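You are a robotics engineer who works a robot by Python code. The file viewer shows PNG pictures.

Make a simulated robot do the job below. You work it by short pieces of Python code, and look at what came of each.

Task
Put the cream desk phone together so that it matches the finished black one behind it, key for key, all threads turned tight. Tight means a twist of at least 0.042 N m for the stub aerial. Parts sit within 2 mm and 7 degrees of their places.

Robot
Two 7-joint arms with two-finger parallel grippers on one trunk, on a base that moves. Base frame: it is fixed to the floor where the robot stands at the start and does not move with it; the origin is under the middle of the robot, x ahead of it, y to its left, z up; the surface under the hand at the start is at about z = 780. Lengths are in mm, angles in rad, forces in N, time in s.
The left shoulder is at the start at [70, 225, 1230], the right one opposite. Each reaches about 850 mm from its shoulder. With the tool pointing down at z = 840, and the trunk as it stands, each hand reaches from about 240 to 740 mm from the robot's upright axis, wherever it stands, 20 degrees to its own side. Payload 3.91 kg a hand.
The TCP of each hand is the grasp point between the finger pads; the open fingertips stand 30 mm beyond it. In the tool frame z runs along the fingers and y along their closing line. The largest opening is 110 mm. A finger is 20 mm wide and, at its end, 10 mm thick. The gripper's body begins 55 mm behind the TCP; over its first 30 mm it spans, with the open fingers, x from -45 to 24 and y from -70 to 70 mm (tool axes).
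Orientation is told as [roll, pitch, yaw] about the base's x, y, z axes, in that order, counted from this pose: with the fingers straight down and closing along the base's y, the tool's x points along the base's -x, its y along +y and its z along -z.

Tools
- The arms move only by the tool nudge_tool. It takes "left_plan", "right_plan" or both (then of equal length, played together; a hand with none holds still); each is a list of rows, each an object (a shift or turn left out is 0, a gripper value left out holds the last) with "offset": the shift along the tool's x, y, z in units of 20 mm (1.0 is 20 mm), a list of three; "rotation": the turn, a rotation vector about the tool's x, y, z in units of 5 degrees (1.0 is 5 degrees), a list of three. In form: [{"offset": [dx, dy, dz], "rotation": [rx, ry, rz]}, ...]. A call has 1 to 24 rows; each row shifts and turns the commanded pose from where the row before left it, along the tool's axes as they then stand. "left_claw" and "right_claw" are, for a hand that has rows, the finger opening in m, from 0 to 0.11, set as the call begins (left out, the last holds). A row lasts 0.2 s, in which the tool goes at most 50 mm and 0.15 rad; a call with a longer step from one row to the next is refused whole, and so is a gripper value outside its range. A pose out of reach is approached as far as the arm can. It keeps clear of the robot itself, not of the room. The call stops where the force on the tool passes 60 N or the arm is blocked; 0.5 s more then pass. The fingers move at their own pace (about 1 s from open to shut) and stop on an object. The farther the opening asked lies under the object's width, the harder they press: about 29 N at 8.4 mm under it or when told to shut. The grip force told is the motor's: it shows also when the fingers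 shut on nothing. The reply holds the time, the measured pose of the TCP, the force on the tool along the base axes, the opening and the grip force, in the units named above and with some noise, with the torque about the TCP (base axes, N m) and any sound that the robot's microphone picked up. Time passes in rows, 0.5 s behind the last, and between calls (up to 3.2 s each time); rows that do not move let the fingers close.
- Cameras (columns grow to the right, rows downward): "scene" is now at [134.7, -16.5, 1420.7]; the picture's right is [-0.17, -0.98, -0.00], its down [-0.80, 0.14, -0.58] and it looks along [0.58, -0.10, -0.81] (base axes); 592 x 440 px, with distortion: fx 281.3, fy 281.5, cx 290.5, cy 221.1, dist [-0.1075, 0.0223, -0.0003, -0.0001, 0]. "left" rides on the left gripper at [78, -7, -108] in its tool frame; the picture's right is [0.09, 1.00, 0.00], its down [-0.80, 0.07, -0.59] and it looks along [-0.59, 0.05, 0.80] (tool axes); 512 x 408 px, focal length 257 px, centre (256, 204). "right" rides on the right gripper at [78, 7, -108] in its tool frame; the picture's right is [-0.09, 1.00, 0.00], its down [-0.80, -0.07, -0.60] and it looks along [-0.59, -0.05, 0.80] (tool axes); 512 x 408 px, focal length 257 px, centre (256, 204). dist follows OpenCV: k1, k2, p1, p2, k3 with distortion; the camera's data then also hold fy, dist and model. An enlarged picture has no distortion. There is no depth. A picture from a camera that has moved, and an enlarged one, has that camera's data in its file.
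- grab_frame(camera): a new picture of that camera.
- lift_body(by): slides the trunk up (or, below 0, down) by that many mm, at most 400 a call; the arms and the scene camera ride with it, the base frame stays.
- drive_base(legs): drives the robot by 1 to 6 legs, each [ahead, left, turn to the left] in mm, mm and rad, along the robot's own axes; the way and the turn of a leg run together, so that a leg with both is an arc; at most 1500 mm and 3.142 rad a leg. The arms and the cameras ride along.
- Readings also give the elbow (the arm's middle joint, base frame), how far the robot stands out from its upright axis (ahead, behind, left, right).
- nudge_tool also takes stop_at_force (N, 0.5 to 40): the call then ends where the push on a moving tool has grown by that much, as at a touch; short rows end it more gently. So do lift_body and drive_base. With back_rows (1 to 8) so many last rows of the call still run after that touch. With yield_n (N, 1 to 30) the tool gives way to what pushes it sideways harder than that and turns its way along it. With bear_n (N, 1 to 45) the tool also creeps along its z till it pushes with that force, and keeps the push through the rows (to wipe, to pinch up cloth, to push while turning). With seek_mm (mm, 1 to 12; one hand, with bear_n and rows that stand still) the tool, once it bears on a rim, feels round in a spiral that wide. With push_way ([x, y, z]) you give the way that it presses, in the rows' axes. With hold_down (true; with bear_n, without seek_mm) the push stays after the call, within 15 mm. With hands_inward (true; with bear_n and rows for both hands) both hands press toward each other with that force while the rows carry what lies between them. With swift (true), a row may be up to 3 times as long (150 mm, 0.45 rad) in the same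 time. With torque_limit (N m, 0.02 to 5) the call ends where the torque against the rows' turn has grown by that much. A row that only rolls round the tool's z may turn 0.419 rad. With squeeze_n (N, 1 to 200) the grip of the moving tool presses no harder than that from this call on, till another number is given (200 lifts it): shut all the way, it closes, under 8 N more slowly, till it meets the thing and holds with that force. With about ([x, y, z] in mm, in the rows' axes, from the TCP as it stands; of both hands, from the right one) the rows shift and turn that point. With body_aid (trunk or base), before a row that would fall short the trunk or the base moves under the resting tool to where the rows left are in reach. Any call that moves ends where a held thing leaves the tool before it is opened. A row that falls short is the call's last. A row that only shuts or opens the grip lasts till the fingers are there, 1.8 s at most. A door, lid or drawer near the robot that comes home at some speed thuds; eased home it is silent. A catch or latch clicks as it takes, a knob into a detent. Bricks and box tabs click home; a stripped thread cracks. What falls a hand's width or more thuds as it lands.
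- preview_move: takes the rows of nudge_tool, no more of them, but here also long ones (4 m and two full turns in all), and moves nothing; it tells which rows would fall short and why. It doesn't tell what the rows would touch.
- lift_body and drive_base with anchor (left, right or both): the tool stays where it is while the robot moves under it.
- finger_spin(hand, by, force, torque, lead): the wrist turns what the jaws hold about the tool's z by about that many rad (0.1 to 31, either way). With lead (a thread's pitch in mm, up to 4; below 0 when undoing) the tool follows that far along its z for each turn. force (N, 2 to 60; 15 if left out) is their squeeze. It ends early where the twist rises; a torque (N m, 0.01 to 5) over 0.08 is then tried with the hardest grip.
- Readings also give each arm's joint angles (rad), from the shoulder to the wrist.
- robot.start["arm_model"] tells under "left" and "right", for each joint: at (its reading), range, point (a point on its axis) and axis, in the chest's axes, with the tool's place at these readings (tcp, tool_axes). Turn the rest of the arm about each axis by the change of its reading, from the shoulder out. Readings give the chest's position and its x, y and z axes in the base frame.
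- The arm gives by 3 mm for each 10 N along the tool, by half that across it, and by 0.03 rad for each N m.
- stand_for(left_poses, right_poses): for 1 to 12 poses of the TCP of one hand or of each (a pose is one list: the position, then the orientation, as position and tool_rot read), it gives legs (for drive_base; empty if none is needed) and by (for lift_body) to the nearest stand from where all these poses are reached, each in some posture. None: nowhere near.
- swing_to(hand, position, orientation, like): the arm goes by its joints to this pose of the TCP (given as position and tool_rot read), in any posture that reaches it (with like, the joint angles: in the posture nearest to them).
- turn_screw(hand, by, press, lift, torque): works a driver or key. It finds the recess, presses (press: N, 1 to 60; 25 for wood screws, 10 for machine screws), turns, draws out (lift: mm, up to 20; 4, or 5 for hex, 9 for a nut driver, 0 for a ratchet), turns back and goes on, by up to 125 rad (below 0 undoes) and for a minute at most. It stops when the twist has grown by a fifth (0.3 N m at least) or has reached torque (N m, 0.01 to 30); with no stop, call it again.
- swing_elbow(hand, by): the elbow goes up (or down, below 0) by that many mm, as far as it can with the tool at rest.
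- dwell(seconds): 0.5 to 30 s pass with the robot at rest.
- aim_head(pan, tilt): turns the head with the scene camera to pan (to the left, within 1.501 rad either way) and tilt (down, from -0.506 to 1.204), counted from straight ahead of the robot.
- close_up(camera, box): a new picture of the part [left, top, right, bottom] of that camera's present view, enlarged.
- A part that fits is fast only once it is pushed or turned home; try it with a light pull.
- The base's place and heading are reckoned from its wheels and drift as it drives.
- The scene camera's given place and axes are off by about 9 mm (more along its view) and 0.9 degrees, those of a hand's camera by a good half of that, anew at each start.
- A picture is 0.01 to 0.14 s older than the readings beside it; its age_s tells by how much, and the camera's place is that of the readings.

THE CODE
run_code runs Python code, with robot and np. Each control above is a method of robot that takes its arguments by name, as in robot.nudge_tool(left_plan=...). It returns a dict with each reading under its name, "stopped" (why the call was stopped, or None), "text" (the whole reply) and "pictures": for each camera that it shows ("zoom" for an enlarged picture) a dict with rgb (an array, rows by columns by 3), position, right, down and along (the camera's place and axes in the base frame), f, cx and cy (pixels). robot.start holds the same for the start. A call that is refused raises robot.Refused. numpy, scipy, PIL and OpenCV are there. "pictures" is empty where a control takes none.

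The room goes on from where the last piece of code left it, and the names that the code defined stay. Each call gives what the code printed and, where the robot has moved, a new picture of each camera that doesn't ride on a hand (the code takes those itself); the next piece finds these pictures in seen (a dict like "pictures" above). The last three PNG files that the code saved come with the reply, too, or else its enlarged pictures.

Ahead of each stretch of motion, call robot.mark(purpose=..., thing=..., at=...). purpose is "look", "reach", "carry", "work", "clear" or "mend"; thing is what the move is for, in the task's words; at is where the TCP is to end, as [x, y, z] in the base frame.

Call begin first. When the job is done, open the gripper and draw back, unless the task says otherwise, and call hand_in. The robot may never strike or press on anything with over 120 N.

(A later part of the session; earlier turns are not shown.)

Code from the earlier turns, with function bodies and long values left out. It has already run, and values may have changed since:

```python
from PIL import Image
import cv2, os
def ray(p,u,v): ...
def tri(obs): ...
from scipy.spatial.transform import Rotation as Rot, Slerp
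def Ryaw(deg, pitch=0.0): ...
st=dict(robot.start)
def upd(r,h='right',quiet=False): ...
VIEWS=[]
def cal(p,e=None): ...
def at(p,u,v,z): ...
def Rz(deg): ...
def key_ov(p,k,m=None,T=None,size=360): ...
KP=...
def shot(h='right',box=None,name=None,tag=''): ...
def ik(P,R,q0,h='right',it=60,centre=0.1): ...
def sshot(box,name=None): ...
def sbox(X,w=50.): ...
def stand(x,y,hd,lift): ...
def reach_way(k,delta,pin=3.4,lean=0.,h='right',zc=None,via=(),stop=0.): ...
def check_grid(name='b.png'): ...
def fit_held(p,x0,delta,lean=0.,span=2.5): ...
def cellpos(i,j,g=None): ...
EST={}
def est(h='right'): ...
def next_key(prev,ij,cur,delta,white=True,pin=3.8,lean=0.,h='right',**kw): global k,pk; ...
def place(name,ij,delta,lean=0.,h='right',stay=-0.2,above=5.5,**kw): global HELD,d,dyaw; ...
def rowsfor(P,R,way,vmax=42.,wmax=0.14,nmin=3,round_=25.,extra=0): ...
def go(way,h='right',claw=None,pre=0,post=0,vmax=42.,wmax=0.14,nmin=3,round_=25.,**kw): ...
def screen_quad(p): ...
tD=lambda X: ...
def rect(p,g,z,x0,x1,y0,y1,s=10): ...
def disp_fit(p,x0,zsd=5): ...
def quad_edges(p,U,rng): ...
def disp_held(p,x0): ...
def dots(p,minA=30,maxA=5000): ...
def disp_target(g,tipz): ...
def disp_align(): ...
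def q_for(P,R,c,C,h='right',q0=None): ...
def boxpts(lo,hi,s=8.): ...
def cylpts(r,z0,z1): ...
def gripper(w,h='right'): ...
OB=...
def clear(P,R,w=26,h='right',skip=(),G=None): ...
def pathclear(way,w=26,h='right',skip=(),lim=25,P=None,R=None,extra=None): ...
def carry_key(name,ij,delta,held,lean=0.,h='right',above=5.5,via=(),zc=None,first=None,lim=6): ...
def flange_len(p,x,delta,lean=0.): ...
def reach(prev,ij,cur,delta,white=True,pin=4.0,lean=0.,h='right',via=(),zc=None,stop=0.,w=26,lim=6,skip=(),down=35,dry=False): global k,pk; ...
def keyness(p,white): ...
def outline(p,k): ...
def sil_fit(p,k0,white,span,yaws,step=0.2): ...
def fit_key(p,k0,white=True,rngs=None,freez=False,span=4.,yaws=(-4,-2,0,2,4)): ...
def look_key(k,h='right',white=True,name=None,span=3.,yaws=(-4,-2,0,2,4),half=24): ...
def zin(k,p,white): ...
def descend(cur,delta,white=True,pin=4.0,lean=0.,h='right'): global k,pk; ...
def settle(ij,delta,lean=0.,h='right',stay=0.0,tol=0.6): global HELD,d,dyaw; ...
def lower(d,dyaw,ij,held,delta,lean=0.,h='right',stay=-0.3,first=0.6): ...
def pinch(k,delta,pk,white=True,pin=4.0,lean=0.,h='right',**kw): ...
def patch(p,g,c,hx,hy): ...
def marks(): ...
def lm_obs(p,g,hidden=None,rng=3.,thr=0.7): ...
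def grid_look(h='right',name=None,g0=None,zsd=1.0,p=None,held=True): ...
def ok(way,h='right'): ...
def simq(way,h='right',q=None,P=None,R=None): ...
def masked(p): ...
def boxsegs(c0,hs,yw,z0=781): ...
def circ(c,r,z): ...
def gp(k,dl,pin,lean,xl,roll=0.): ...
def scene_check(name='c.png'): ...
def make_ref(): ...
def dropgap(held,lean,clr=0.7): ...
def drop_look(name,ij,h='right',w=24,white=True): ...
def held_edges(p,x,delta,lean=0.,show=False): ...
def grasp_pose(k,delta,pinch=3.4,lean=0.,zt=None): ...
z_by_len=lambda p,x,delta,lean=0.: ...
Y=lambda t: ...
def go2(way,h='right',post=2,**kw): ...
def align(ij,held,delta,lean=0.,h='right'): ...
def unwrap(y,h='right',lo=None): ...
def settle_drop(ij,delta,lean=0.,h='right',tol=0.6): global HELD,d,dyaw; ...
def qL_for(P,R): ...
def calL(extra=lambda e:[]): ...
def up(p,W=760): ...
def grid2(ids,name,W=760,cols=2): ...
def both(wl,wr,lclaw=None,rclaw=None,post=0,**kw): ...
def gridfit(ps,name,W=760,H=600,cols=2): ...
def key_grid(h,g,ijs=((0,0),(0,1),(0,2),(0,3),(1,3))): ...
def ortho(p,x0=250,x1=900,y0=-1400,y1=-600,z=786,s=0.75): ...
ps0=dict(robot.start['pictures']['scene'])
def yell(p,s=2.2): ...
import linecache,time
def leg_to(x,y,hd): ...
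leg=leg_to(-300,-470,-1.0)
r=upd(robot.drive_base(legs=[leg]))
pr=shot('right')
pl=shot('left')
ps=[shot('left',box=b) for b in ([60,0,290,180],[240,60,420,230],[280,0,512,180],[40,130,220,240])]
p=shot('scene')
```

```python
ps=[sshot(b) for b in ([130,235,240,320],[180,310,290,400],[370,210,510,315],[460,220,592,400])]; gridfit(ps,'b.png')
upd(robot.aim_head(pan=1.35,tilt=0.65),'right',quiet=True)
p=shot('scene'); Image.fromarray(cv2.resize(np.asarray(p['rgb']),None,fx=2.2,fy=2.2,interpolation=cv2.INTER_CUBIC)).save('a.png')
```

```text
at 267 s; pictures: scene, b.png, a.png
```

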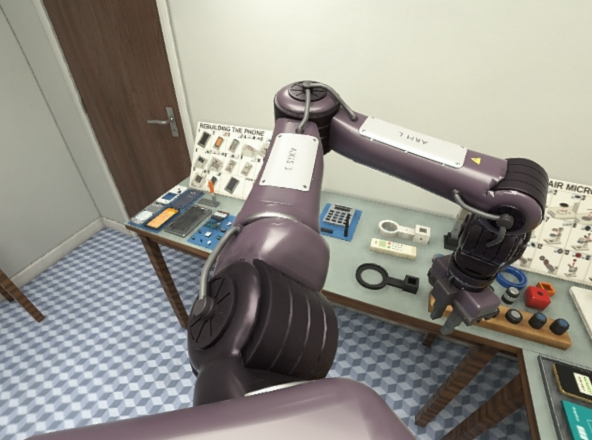

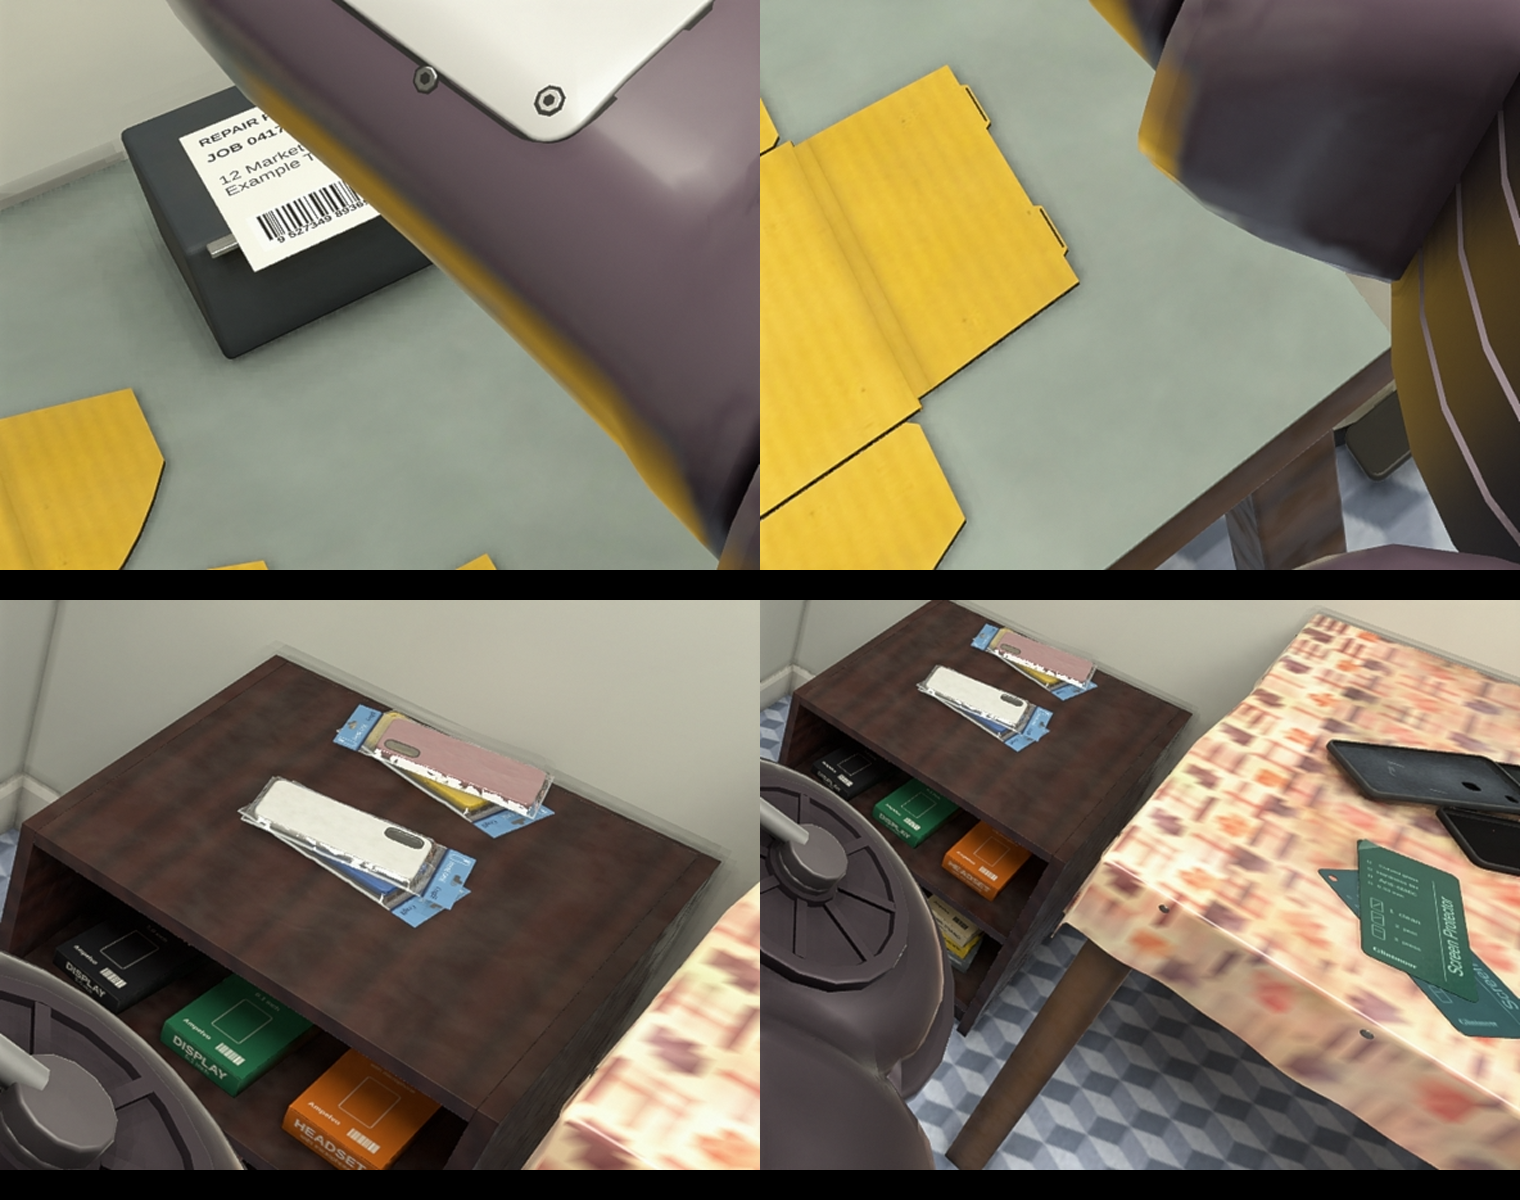

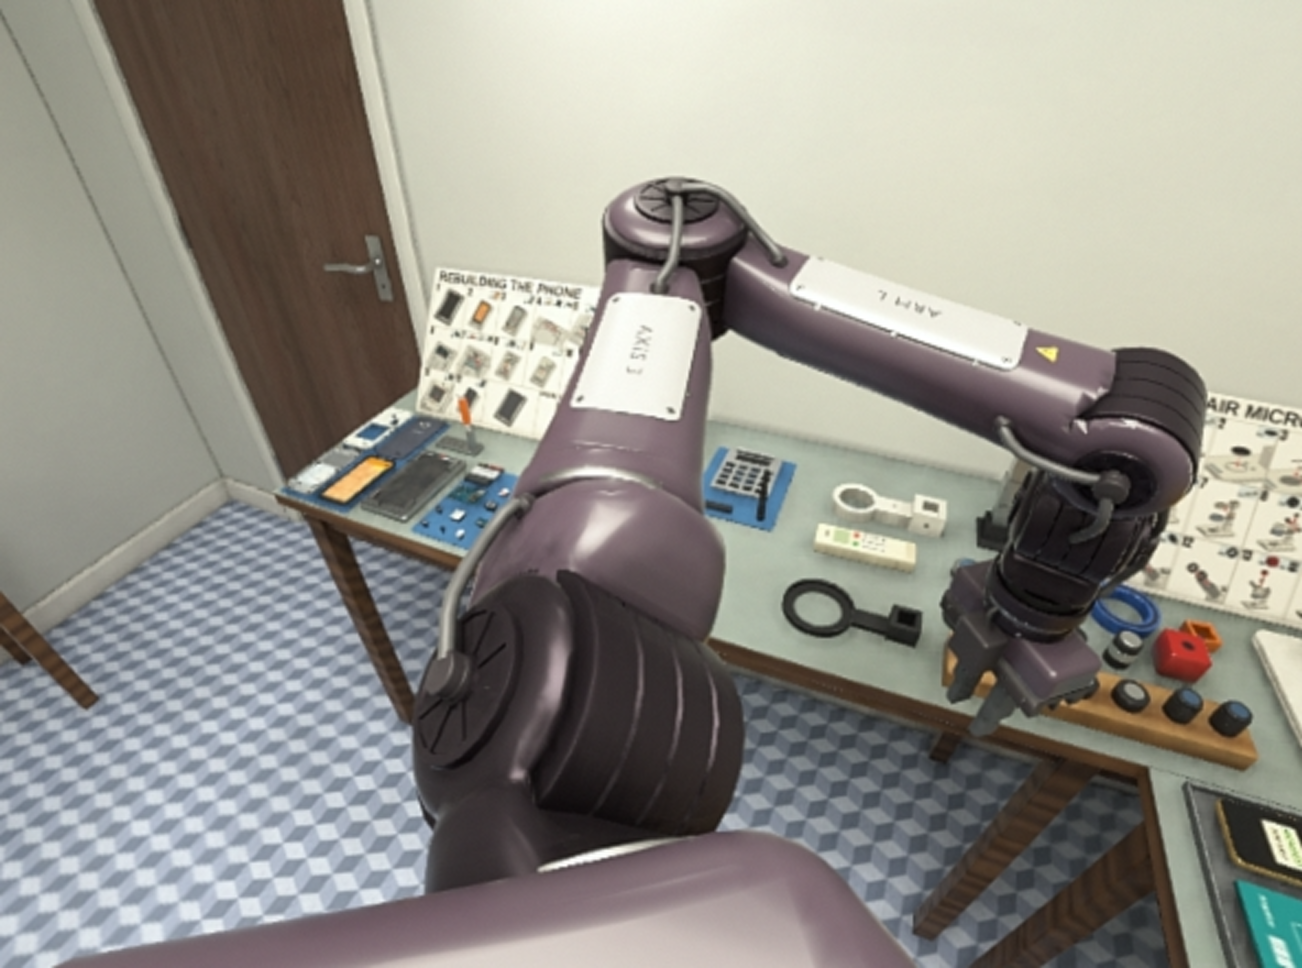

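```python
for n,u,v in(('poster foot L',335,513),('table corner',209,790),('left edge far',308,440),('left edge mid',283,520),('poster foot R',686,481)): print(n,at(ps0,u/2.5,v/2.5,781).round())
ps=[sshot(b) for b in ([160,150,230,205],[120,180,230,260],[310,190,390,250],[365,210,445,270],[0,210,190,420],[320,300,470,430])]; gridfit(ps,'a.png',W=600,H=480,cols=3)
gridfit([ortho(p,x0=560,x1=950,y0=100,y1=520,z=786,s=1.4) for p in (ps0,VIEWS[112],VIEWS[264],ps[0])],'b.png',W=600,H=550)
```

```text
poster foot L [721. 373. 781.]
table corner [393. 452. 781.]
left edge far [858. 431. 781.]
left edge mid [722. 438. 781.]
poster foot R [690. -53. 781.]
at 267 s; pictures: a.png, b.png
```

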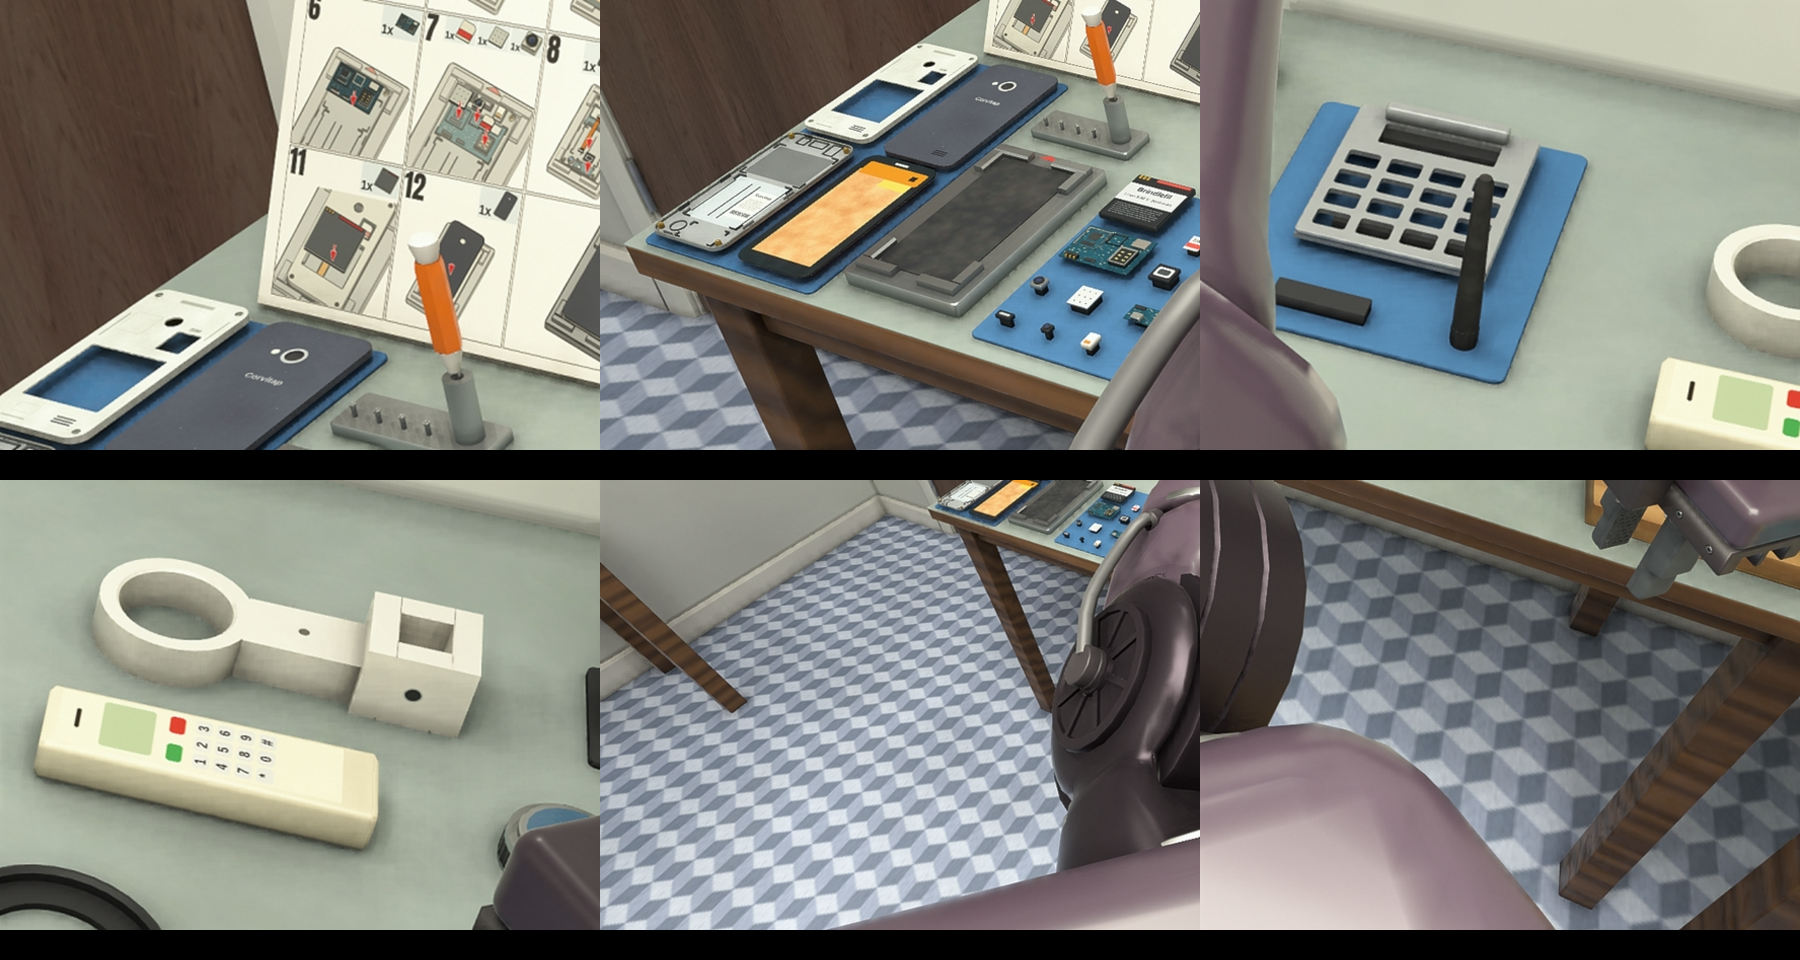

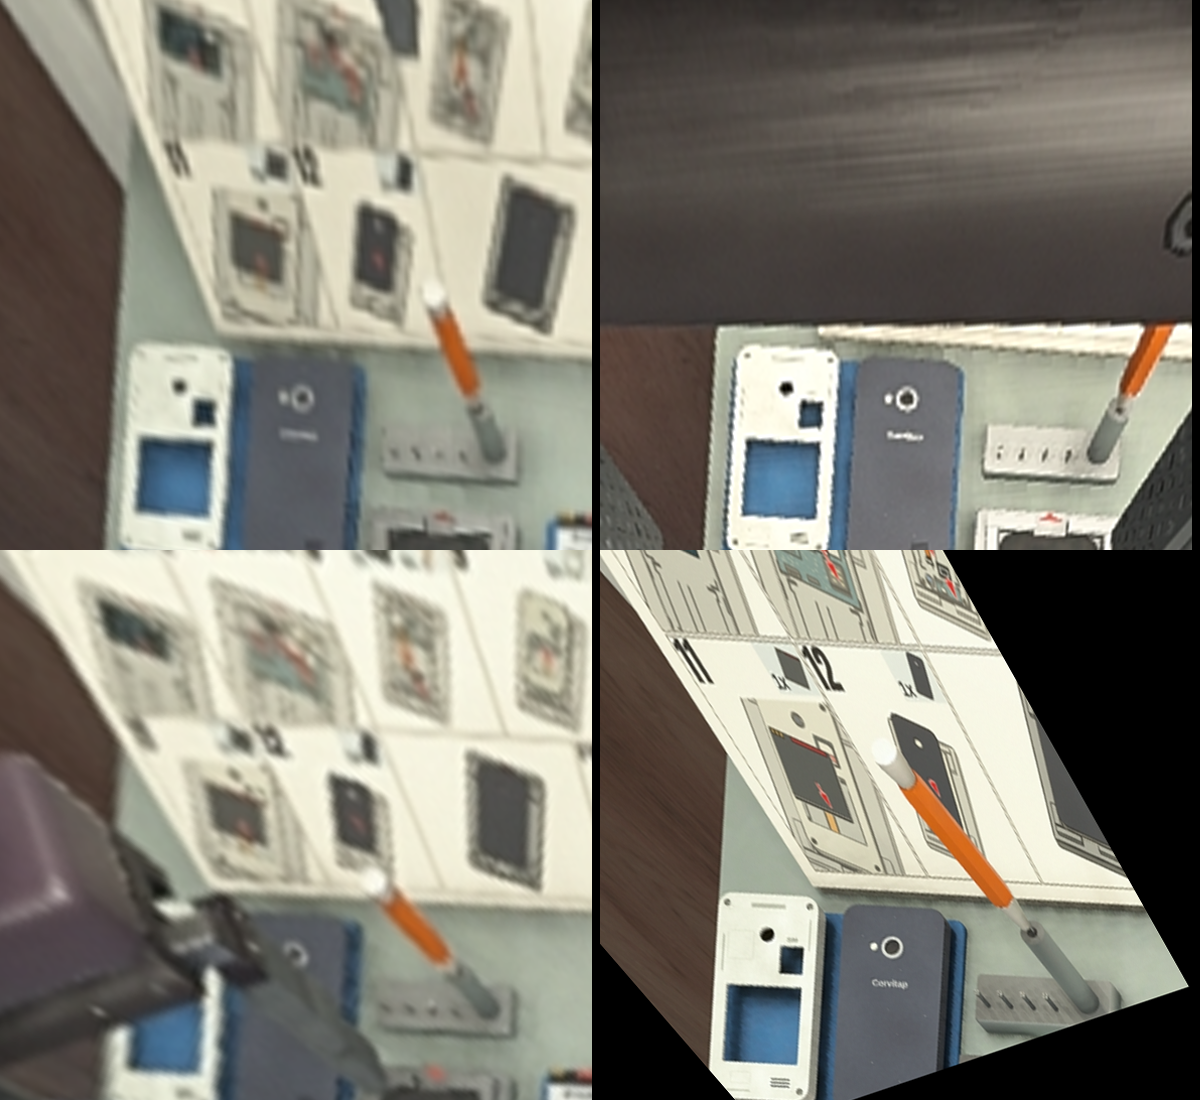

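```python
leg=leg_to(40,450,-0.15); print(leg)
robot.mark(purpose='look',thing='key 6',at=[675.,280.,1066.])
r=upd(robot.drive_base(legs=[leg])); EST.clear(); print(r['robot x, y, heading'],r['left_position'])
upd(robot.aim_head(pan=0.05,tilt=0.8),'right',quiet=True)
p=shot('scene'); Image.fromarray(cv2.resize(np.asarray(p['rgb']),None,fx=2.2,fy=2.2,interpolation=cv2.INTER_CUBIC)).save('a.png')
pz=sshot(sbox(np.array([820,400,785.]),90),'b.png')
```

```text
[-223.8604130764538, 973.9931086836165, 0.862]
t 273.3 right [657.7, 278.1, 1065.9] [  0.06 -24.06  57.3 ] w 74.7 grip 0.0 F [0.8, 0.0, 0.0] q [ 1.88  0.39 -1.86  1.13 -1.1   0.47  1.32] STOP: None
    ['cut short: leg 1']
[23.8, 439.8, -0.129] [463.1, 695.4, 1005.6]
at 275 s; pictures: scene, a.png, b.png
```

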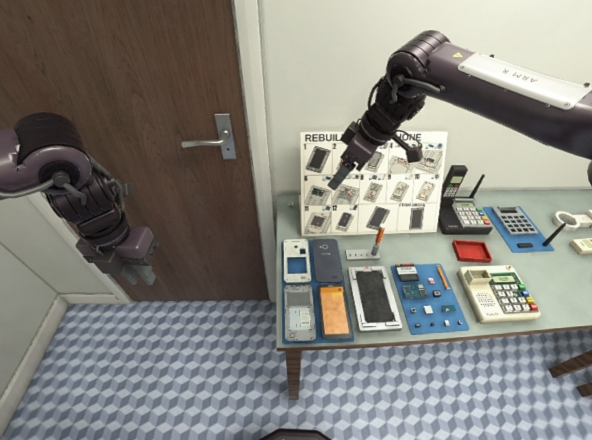

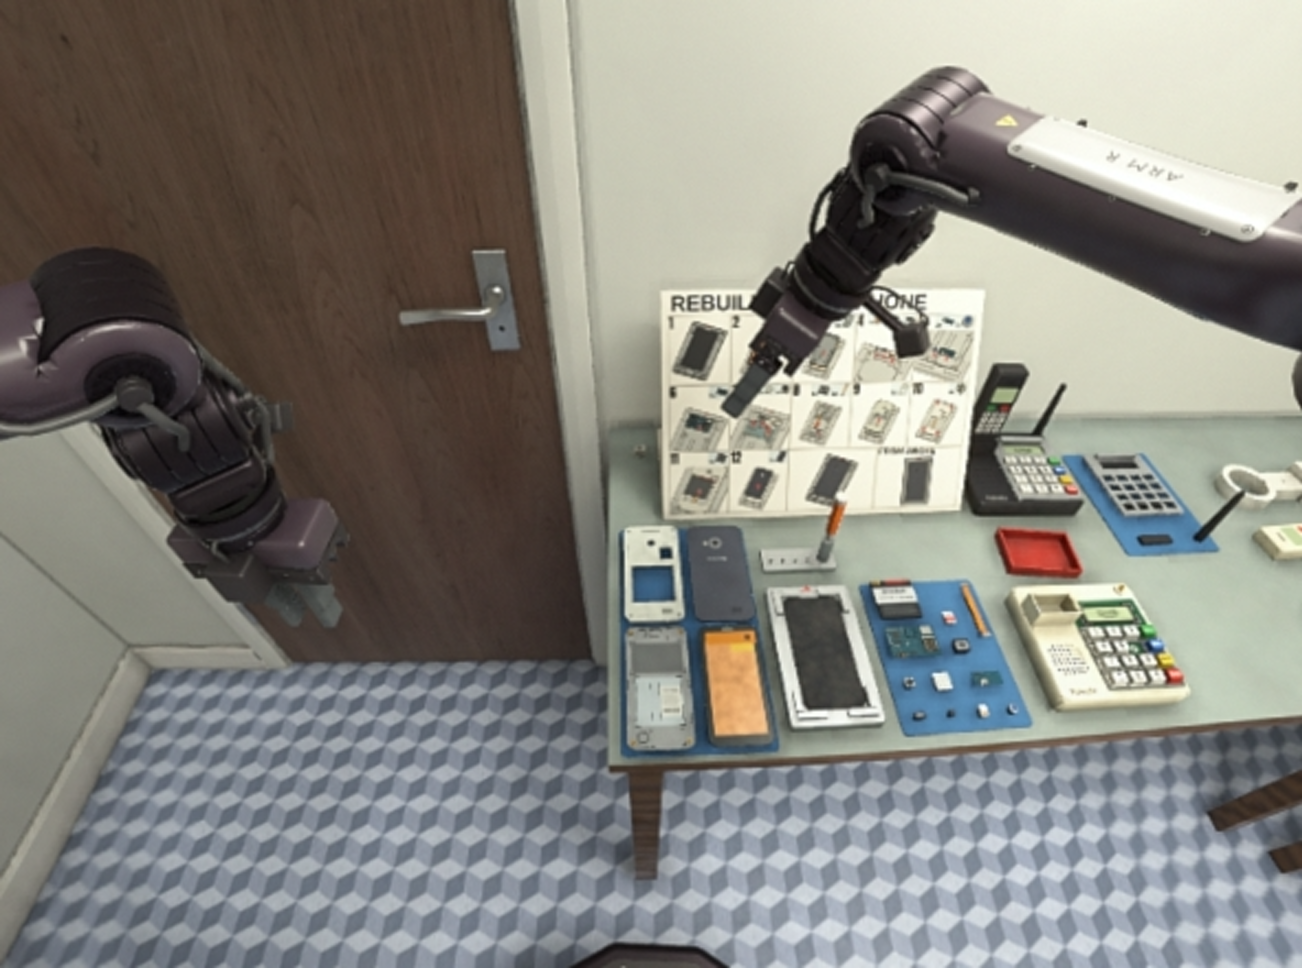

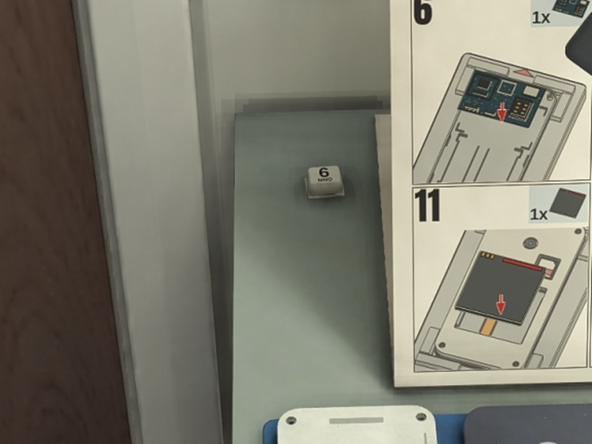

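```python
p6=pz; K0=at(p6,324,185,785); print(K0)
for n,u,v in(('table corner',235,113),('left edge',232,430),('plate back corner',375,116),('poster foot',395,385),('frame?',215,420)): print(n,at(p6,u,v,781).round())
pzz=sshot(sbox(K0,50)); best=None
for yw in (-25,-15,-5,5,15):
    k2,m,r_=fit_key(pzz,np.r_[K0[:2],781,yw],white=True,span=5,yaws=(-4,-2,0,2,4)); print(k2.round(2),round(r_,3),len(m[0]))
    if best is None or r_<best[0]: best=(r_,k2,m)
k6=best[1]; gridfit([key_ov(pzz,k6,best[2],size=560),pzz],'a.png')
pS=shot('scene'); print('top left',tri([(cal(pS),301,132),(cal(ps0),268/2.5,250/2.5)]),'top right',tri([(cal(pS),447.5,131),(cal(ps0),265,83.3)]))
print('phone',at(pS,510,295,819))
pr=shot('right'); pl=shot('left'); gridfit([pl,pr],'b.png')
```

```text
[846.042 384.032 785.   ]
table corner [910. 427. 781.]
left edge [693. 438. 781.]
plate back corner [901. 353. 781.]
poster foot [713. 361. 781.]
frame? [700. 445. 781.]
[848.88 384.22 781.   -11.61] 0.37 37
[848.79 383.52 781.     2.75] 0.102 49
[848.83 383.57 781.     3.23] 0.094 45
[848.82 383.57 781.     3.22] 0.098 45
[848.83 383.57 781.     3.35] 0.085 45
top left (array([ 862.523,  352.024, 1043.322]), [0.36, 0.36]) top right (array([ 838.462,  -63.752, 1044.951]), [1.36, 1.36])
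phone [ 439.462 -136.372  819.   ]
at 275 s; pictures: a.png, b.png
```

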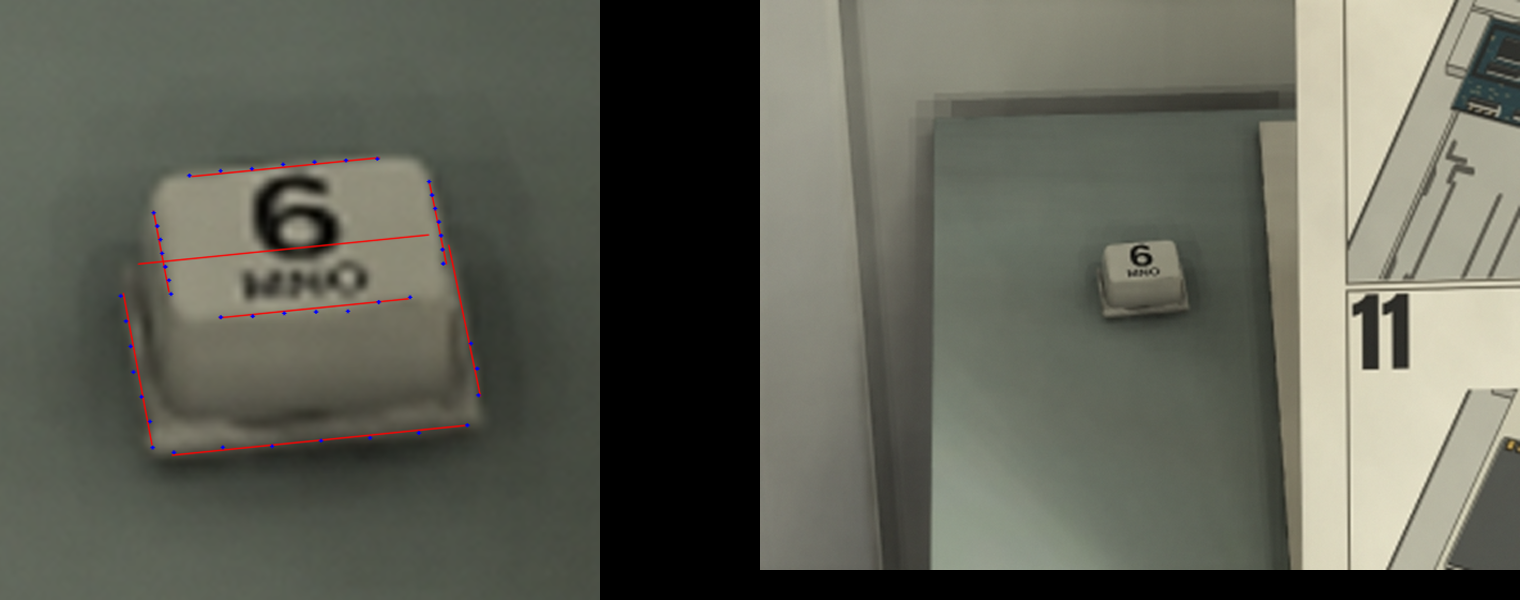

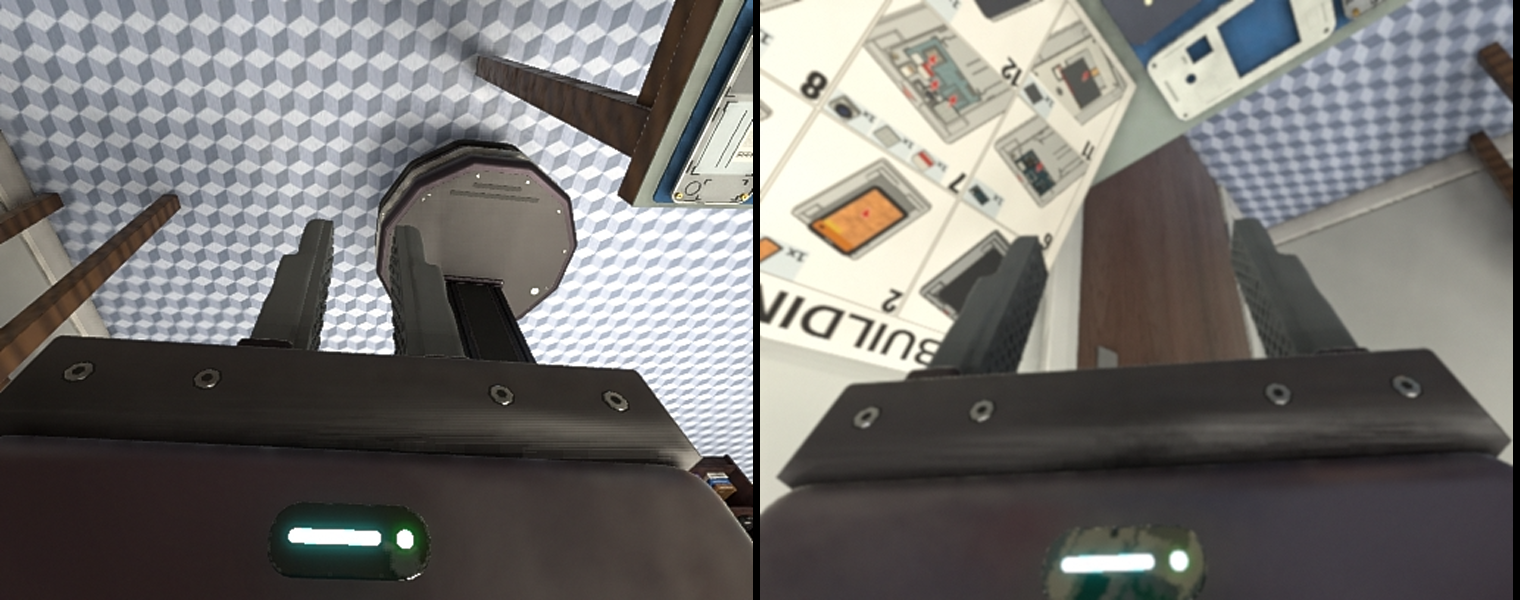

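```python
def onx(p,u,v,x):
    o,d=ray(cal(p),u,v); return o+d*(x-o[0])/d[0]
pa=sshot([225,255,325,410]); pb=sshot([170,100,290,190]); gridfit([pa,pb],'a.png',W=760,H=800)
print(pa['rgb'].shape,pb['rgb'].shape)
```

```text
(444, 592, 3) (444, 592, 3)
at 275 s; pictures: a.png
```

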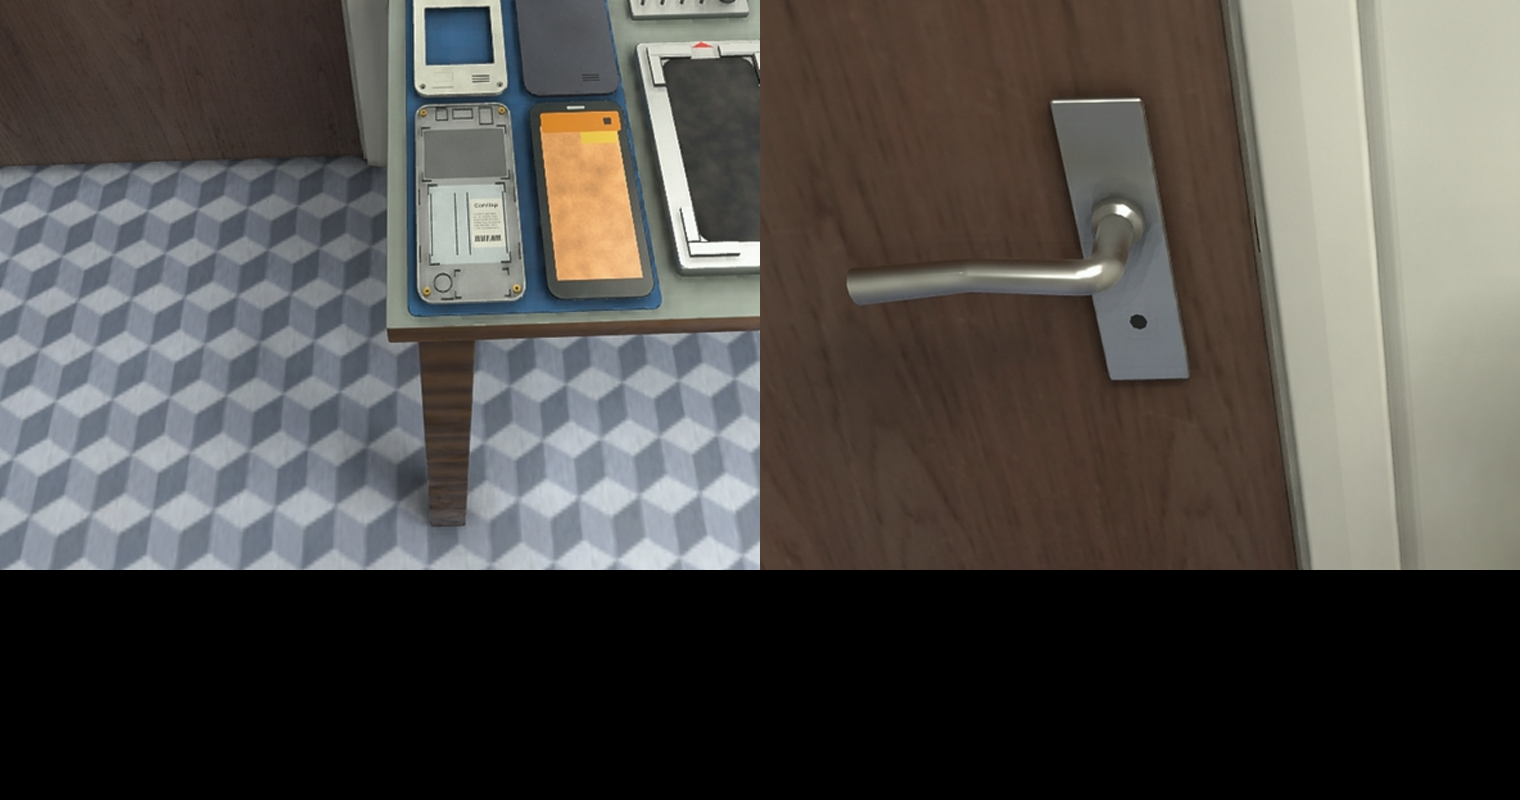

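```python
s_=592/760
print('door foot',at(pa,358*s_,158*s_,0).round(),at(pa,10*s_,166*s_,0).round(),'frame foot',at(pa,370*s_,166*s_,0).round(),'leg',at(pa,430*s_,526*s_,0).round(),at(pa,465*s_,526*s_,0).round(),'table corner',at(pa,388*s_,327*s_,781).round())
xd=at(pa,358*s_,158*s_,0)[0]
print('plate',onx(pb,(1052-760)*s_,100*s_,xd).round(),onx(pb,(1188-760)*s_,378*s_,xd).round(),'hub',onx(pb,(1117-760)*s_,215*s_,xd).round())
for dx in(40,55,70): print('lever',onx(pb,(1105-760)*s_,275*s_,xd-dx).round(),onx(pb,(850-760)*s_,287*s_,xd-dx).round())
print('frame edges',onx(pb,(1310-760)*s_,560*s_,xd-20).round(),onx(pb,(1400-760)*s_,560*s_,xd-20).round())
print('poster top by foot plane',[ (ray(cal(pS),301,132)[0]+ray(cal(pS),301,132)[1]*t).round() for t in (740,770,800,830)])
```

```text
door foot [924. 513.   0.] [ 956. 1069.    0.] frame foot [909. 495.   0.] leg [417. 434.   0.] [414. 391.   0.] table corner [389. 451. 781.]
plate [ 924.  588. 1079.] [924. 549. 928.] hub [ 924.  569. 1021.]
lever [ 884.  573. 1013.] [ 884.  690. 1013.]
lever [ 869.  570. 1021.] [ 869.  685. 1022.]
lever [ 854.  567. 1030.] [ 854.  679. 1030.]
frame edges [904. 497. 819.] [904. 447. 815.]
poster top by foot plane [array([ 810.,  358., 1072.]), array([ 836.,  355., 1058.]), array([ 862.,  352., 1043.]), array([ 888.,  349., 1029.])]
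at 275 s; pictures: none, as the robot has not moved
```

```python
OBW=dict(OB); OBold=OB
def mkOB6(dx=0.,dy=0.):
    o={'frame':((915+dx,472+dy,500),(12,27,900),-3.4),'handle':((895+dx,630+dy,995),(36,78,50),-3.4),'hplate':((924+dx,569+dy,925),(6,24,160),-3.4),'mat':((560+dx,360+dy,780),(160,80,18),-3.4),'driver':((640+dx,182+dy,780),(12,12,112),0)}
    for i,z in enumerate(range(780,1070,20)):
        x0=711+0.47*(z-781); o['poster%d'%i]=(((x0+903)/2+dx-12,149+dy-0.03*(x0-711),z),((903-x0)/2,207,20),-3.4)
    return o
OB=mkOB6(); WALL=[893.]
def clear(P,R,w=26,h='right',skip=(),G=None):
    X=(gripper(w,h) if G is None else G)@R.T+P; out={'wall':float((WALL[0]+0.059*X[:,1]-X[:,0]).min())}
    for n,(c0,hs,yw) in OB.items():
        if n in skip: continue
        L=(X-c0)@Rz(yw); q=np.abs(L)-hs; out[n]=float((np.linalg.norm(np.maximum(q,0),axis=1)+np.minimum(q.max(1),0)).min())
    return out
print(OBW['poster0'],OBW['phone'],OBW['black'])
KP['6']=k6
```

```text
((766.05, 170, 800), (70, 220, 10), -3.5) ((457, -113, 780), (76, 84, 31), -4.7) ((762, -128, 780), (75, 88, 55), -4)
at 275 s; pictures: none, as the robot has not moved
```

```python
def mkOB6(dx=0.,dy=0.):
    o={'frame':((915+dx,472+dy,500),(12,27,900),-3.4),'handle':((895+dx,630+dy,1020),(36,78,22),-3.4),'hplate':((924+dx,569+dy,1003),(6,24,80),-3.4),'mat':((560+dx,360+dy,780),(160,80,18),-3.4),'driver':((640+dx,182+dy,780),(12,12,112),0)}
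    for i,z in enumerate(range(780,1070,10)):
        x0=709+0.47*(z-781); xc=(x0+903)/2; o['poster%d'%i]=((xc+dx-12.3,361-0.05*(xc-713)-206.6+dy,z+5),((903-x0)/2,207,5),-3.0)
    return o
OB=mkOB6()
def cmin(c_):
    o={}
    for n,v in c_.items(): m=n.rstrip('0123456789'); o[m]=min(o.get(m,1e9),v)
    return {n:round(v) for n,v in o.items() if v<45}
for lean in(18,22,26,30):
    for sh in(0,8,14):
        Pg,Rg=grasp_pose(k6,270,4.0,lean); Pg=Pg+Rz(k6[3])@[-sh,0,0]; print(lean,sh,Pg.round(),Rg[:,2].round(2),cmin(clear(Pg,Rg,20+2*sh+4,'left')))
Pg,Rg=grasp_pose(k6,270,4.0,24); Pg=Pg+[-10,0,0]
qL=np.array(st['left_joint angles'])
for (x,y,hd,lift) in[(180,190,-28,0),(140,230,-26,0),(120,330,-20,0),(100,400,-15,0),(120,330,-35,0),(180,190,-28,-60),(220,100,-20,0),(100,420,-40,0),(250,740,-50,0)]:
    c,C=stand(x,y,hd,lift); print((x,y,hd,lift),'leg',round(np.hypot(x-437,y-412)),qL_for(Pg,Rg),qL_for(Pg+[-90,40,90],Rg))
```

```text
18 0 [849. 386. 818.] [ 0.02 -0.31 -0.95] {'wall': 9, 'frame': 2, 'poster': 3}
18 8 [841. 386. 818.] [ 0.02 -0.31 -0.95] {'wall': 17, 'frame': 7, 'poster': 2}
18 14 [835. 385. 818.] [ 0.02 -0.31 -0.95] {'wall': 23, 'frame': 12, 'poster': 2}
22 0 [849. 388. 818.] [ 0.02 -0.37 -0.93] {'wall': 9, 'frame': -2, 'handle': 29, 'poster': 10}
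22 8 [841. 388. 818.] [ 0.02 -0.37 -0.93] {'wall': 17, 'frame': 6, 'handle': 31, 'poster': 9}
22 14 [835. 387. 818.] [ 0.02 -0.37 -0.93] {'wall': 23, 'frame': 12, 'handle': 33, 'poster': 8}
26 0 [848. 390. 817.] [ 0.03 -0.44 -0.9 ] {'wall': 10, 'frame': -2, 'handle': 13, 'hplate': 39, 'poster': 12}
26 8 [840. 390. 817.] [ 0.03 -0.44 -0.9 ] {'wall': 18, 'frame': 6, 'handle': 16, 'poster': 10}
26 14 [834. 390. 817.] [ 0.03 -0.44 -0.9 ] {'wall': 24, 'frame': 12, 'handle': 18, 'poster': 9}
30 0 [848. 392. 817.] [ 0.03 -0.5  -0.87] {'wall': 11, 'frame': -2, 'handle': 1, 'hplate': 32, 'poster': 12}
30 8 [840. 392. 817.] [ 0.03 -0.5  -0.87] {'wall': 19, 'frame': 6, 'handle': 2, 'hplate': 39, 'poster': 11}
30 14 [834. 392. 817.] [ 0.03 -0.5  -0.87] {'wall': 25, 'frame': 12, 'handle': 4, 'hplate': 44, 'poster': 9}
(180, 190, -28, 0) leg 340 [(np.float64(0.54), [1.19, 1.24, -1.64, 1.15, -0.92, 0.42, 0.53])] [(np.float64(0.4), [1.31, 1.68, -1.59, 1.68, -1.07, 0.35, 0.59])]
(140, 230, -26, 0) leg 348 [(np.float64(0.49), [1.26, 0.98, -1.68, 0.88, -0.98, 0.47, 0.5])] [(np.float64(0.37), [1.43, 1.45, -1.67, 1.53, -1.09, 0.33, 0.64])]
(120, 330, -20, 0) leg 327 [(np.float64(0.45), [1.32, 0.47, -1.81, 0.48, -0.98, 0.56, 0.58])] [(np.float64(0.41), [1.49, 1.04, -1.71, 1.41, -1.05, 0.28, 0.83])]
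(100, 400, -15, 0) leg 337 [] [(np.float64(0.43), [1.51, 0.66, -1.74, 1.16, -1.04, 0.32, 0.88])]
(120, 330, -35, 0) leg 327 [(np.float64(0.55), [1.23, 1.05, -1.64, 0.97, -0.92, 0.4, 0.67])] [(np.float64(0.44), [1.38, 1.5, -1.62, 1.62, -1.03, 0.26, 0.83])]
(180, 190, -28, -60) leg 340 [(np.float64(0.41), [1.37, 1.32, -1.68, 1.26, -1.05, 0.41, 0.54])] [(np.float64(0.32), [0.85, 1.75, -1.02, 1.74, -1.15, 0.43, 0.64])]
(220, 100, -20, 0) leg 380 [(np.float64(0.48), [1.21, 1.21, -1.66, 1.1, -0.99, 0.47, 0.36])] [(np.float64(0.32), [1.28, 1.64, -1.55, 1.59, -1.15, 0.4, 0.39])]
(100, 420, -40, 0) leg 337 [(np.float64(0.57), [1.24, 0.95, -1.65, 0.87, -0.9, 0.39, 0.76])] [(np.float64(0.46), [1.39, 1.41, -1.62, 1.59, -1.0, 0.21, 0.96])]
(250, 740, -50, 0) leg 378 [(np.float64(0.62), [1.25, 0.65, -1.6, 1.07, -0.85, -0.01, 1.31])] [(np.float64(0.48), [1.42, 0.89, -1.63, 1.69, -0.99, -0.17, 1.66])]
at 275 s; pictures: none, as the robot has not moved
```

```python
qB=np.array([1.89,0.65,-2.19,1.53,-1.14,0.27,0.])
HSROT=Rz(-94.6)@Rot.from_euler('x',90,degrees=True).as_matrix()
def hs_poses(a,cam):
    Rk=Ryaw(270,-a) if cam=='up' else Ryaw(90,a); Rp=HSROT@Rk
    gp=np.array([572,-519,792.]); gq=np.array([499,-64,925.])
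    return (gp-Rk[:,2]*20,Rk),(gq-Rp[:,2]*20,Rp)
def mg_for(P,R,c,C,h='right'):
    best=-1; bq=None
    for q0 in ((qB,) if h=='right' else (qL,)):
        for q7 in(-2,0,2):
            q=np.array(q0,float); q[6]=q7; q,e,mg=ik(C.T@(np.array(P,float)-c),C.T@R,q,h,it=30,centre=0.05)
            m=min(mg,q[3]-0.3) if e<1 else -e/100
            if m>best or bq is None: best=m; bq=q
            if best>0.25: break
    return round(float(best),2),bq
t0=time.time()
P6,R6=np.array([439,-137,853.]),Ryaw(265,-24)
for S in[(138,-294,19,0),(150,-150,10,0),(200,-50,0,0),(200,0,10,0),(220,100,-20,0),(220,100,0,0),(100,-100,25,0),(120,-60,20,-60),(0,0,0,0),(0,50,0,0),(40,0,10,-40),(-50,50,0,-100)]:
    c,C=stand(*S); o=[mg_for(P6,R6,c,C,'left')[0],mg_for([750,-340,833],Ryaw(86),c,C)[0],mg_for([505,-144,845],Ryaw(86),c,C)[0],mg_for([597,-385,870],Ryaw(90),c,C)[0],mg_for([519,-185,900],Ryaw(90),c,C)[0]]
    s=''
    for a in(35,50):
        for cam in('up','low'):
            A,B=hs_poses(a,cam); s+='  %d%s %s %s'%(a,cam,mg_for(*A,c,C)[0],mg_for(*B,c,C)[0])
    print(S,o,s)
print(time.time()-t0)
```

```text
(138, -294, 19, 0) [0.46, 0.3, 0.31, 0.26, 0.32]   35up 0.07 -1.22  35low 0.07 -0.15  50up 0.0 -0.45  50low 0.0 -0.02
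(150, -150, 10, 0) [0.46, 0.3, 0.3, 0.24, 0.29]   35up 0.21 -0.84  35low 0.08 -0.2  50up 0.09 -0.02  50low 0.0 -0.02
(200, -50, 0, 0) [0.43, 0.3, 0.29, 0.23, 0.23]   35up 0.35 -1.12  35low 0.12 -0.18  50up 0.26 -0.14  50low 0.01 -0.14
(200, 0, 10, 0) [0.37, 0.3, 0.18, 0.24, 0.07]   35up 0.25 -1.17  35low 0.25 -0.31  50up 0.42 -0.22  50low 0.05 -0.23
(220, 100, -20, 0) [0.43, 0.04, 0.29, 0.26, 0.26]   35up 0.63 -0.02  35low 0.31 -0.02  50up 0.28 -0.12  50low 0.25 -0.12
(220, 100, 0, 0) [0.21, 0.29, 0.2, 0.21, 0.14]   35up 0.62 -0.53  35low 0.41 -0.48  50up 0.31 -0.89  50low 0.29 -0.89
(100, -100, 25, 0) [0.38, 0.3, 0.27, 0.24, 0.2]   35up 0.33 -0.21  35low 0.13 -0.09  50up 0.26 0.18  50low 0.01 0.18
(120, -60, 20, -60) [0.37, 0.21, 0.22, 0.36, 0.13]   35up -0.09 -0.1  35low -0.09 -0.1  50up 0.2 -0.02  50low -0.33 -0.02
(0, 0, 0, 0) [0.49, -1.51, 0.3, 0.25, 0.27]   35up 0.58 0.45  35low 0.25 0.41  50up 0.52 0.26  50low 0.26 0.22
(0, 50, 0, 0) [0.34, -1.55, 0.3, 0.24, 0.26]   35up 0.51 0.37  35low 0.22 0.33  50up 0.55 0.27  50low 0.2 0.1
(40, 0, 10, -40) [0.32, -0.35, 0.26, 0.18, 0.2]   35up 0.38 0.13  35low 0.17 0.13  50up 0.36 0.19  50low 0.09 0.19
(-50, 50, 0, -100) [0.3, -1.89, 0.24, -0.23, 0.2]   35up 0.32 0.24  35low -0.01 0.15  50up 0.48 0.28  50low 0.09 0.02
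3.2214388847351074
at 275 s; pictures: none, as the robot has not moved
```

```python
leg=leg_to(95,420,np.radians(-38)); print(leg)
robot.mark(purpose='reach',thing='key 6',at=Pg.tolist())
r=upd(robot.drive_base(legs=[leg]),'left'); EST.clear(); print(r['robot x, y, heading'],r['right_position'])
upd(robot.aim_head(pan=0.62,tilt=0.8),'right',quiet=True)
p=shot('scene'); Image.fromarray(cv2.resize(np.asarray(p['rgb']),None,fx=2.2,fy=2.2,interpolation=cv2.INTER_CUBIC)).save('a.png')
pz=sshot(sbox(np.array([820,400,785.]),90),'b.png')
```

```text
[74.20563741756655, 9.314971241779373, -0.5342251157578453]
t 277.3 left [602.2, 416.7, 1004.8] [  0.17   0.17 142.61] w 22.7 grip 0.1 F [0.2, -0.6, -0.4] q [ 2.32  1.15 -2.3   2.1  -1.4   0.22 -0.7 ] STOP: None
[91.9, 424.1, -0.664] [556.2, -43.6, 1066.4]
at 279 s; pictures: scene, a.png, b.png
```

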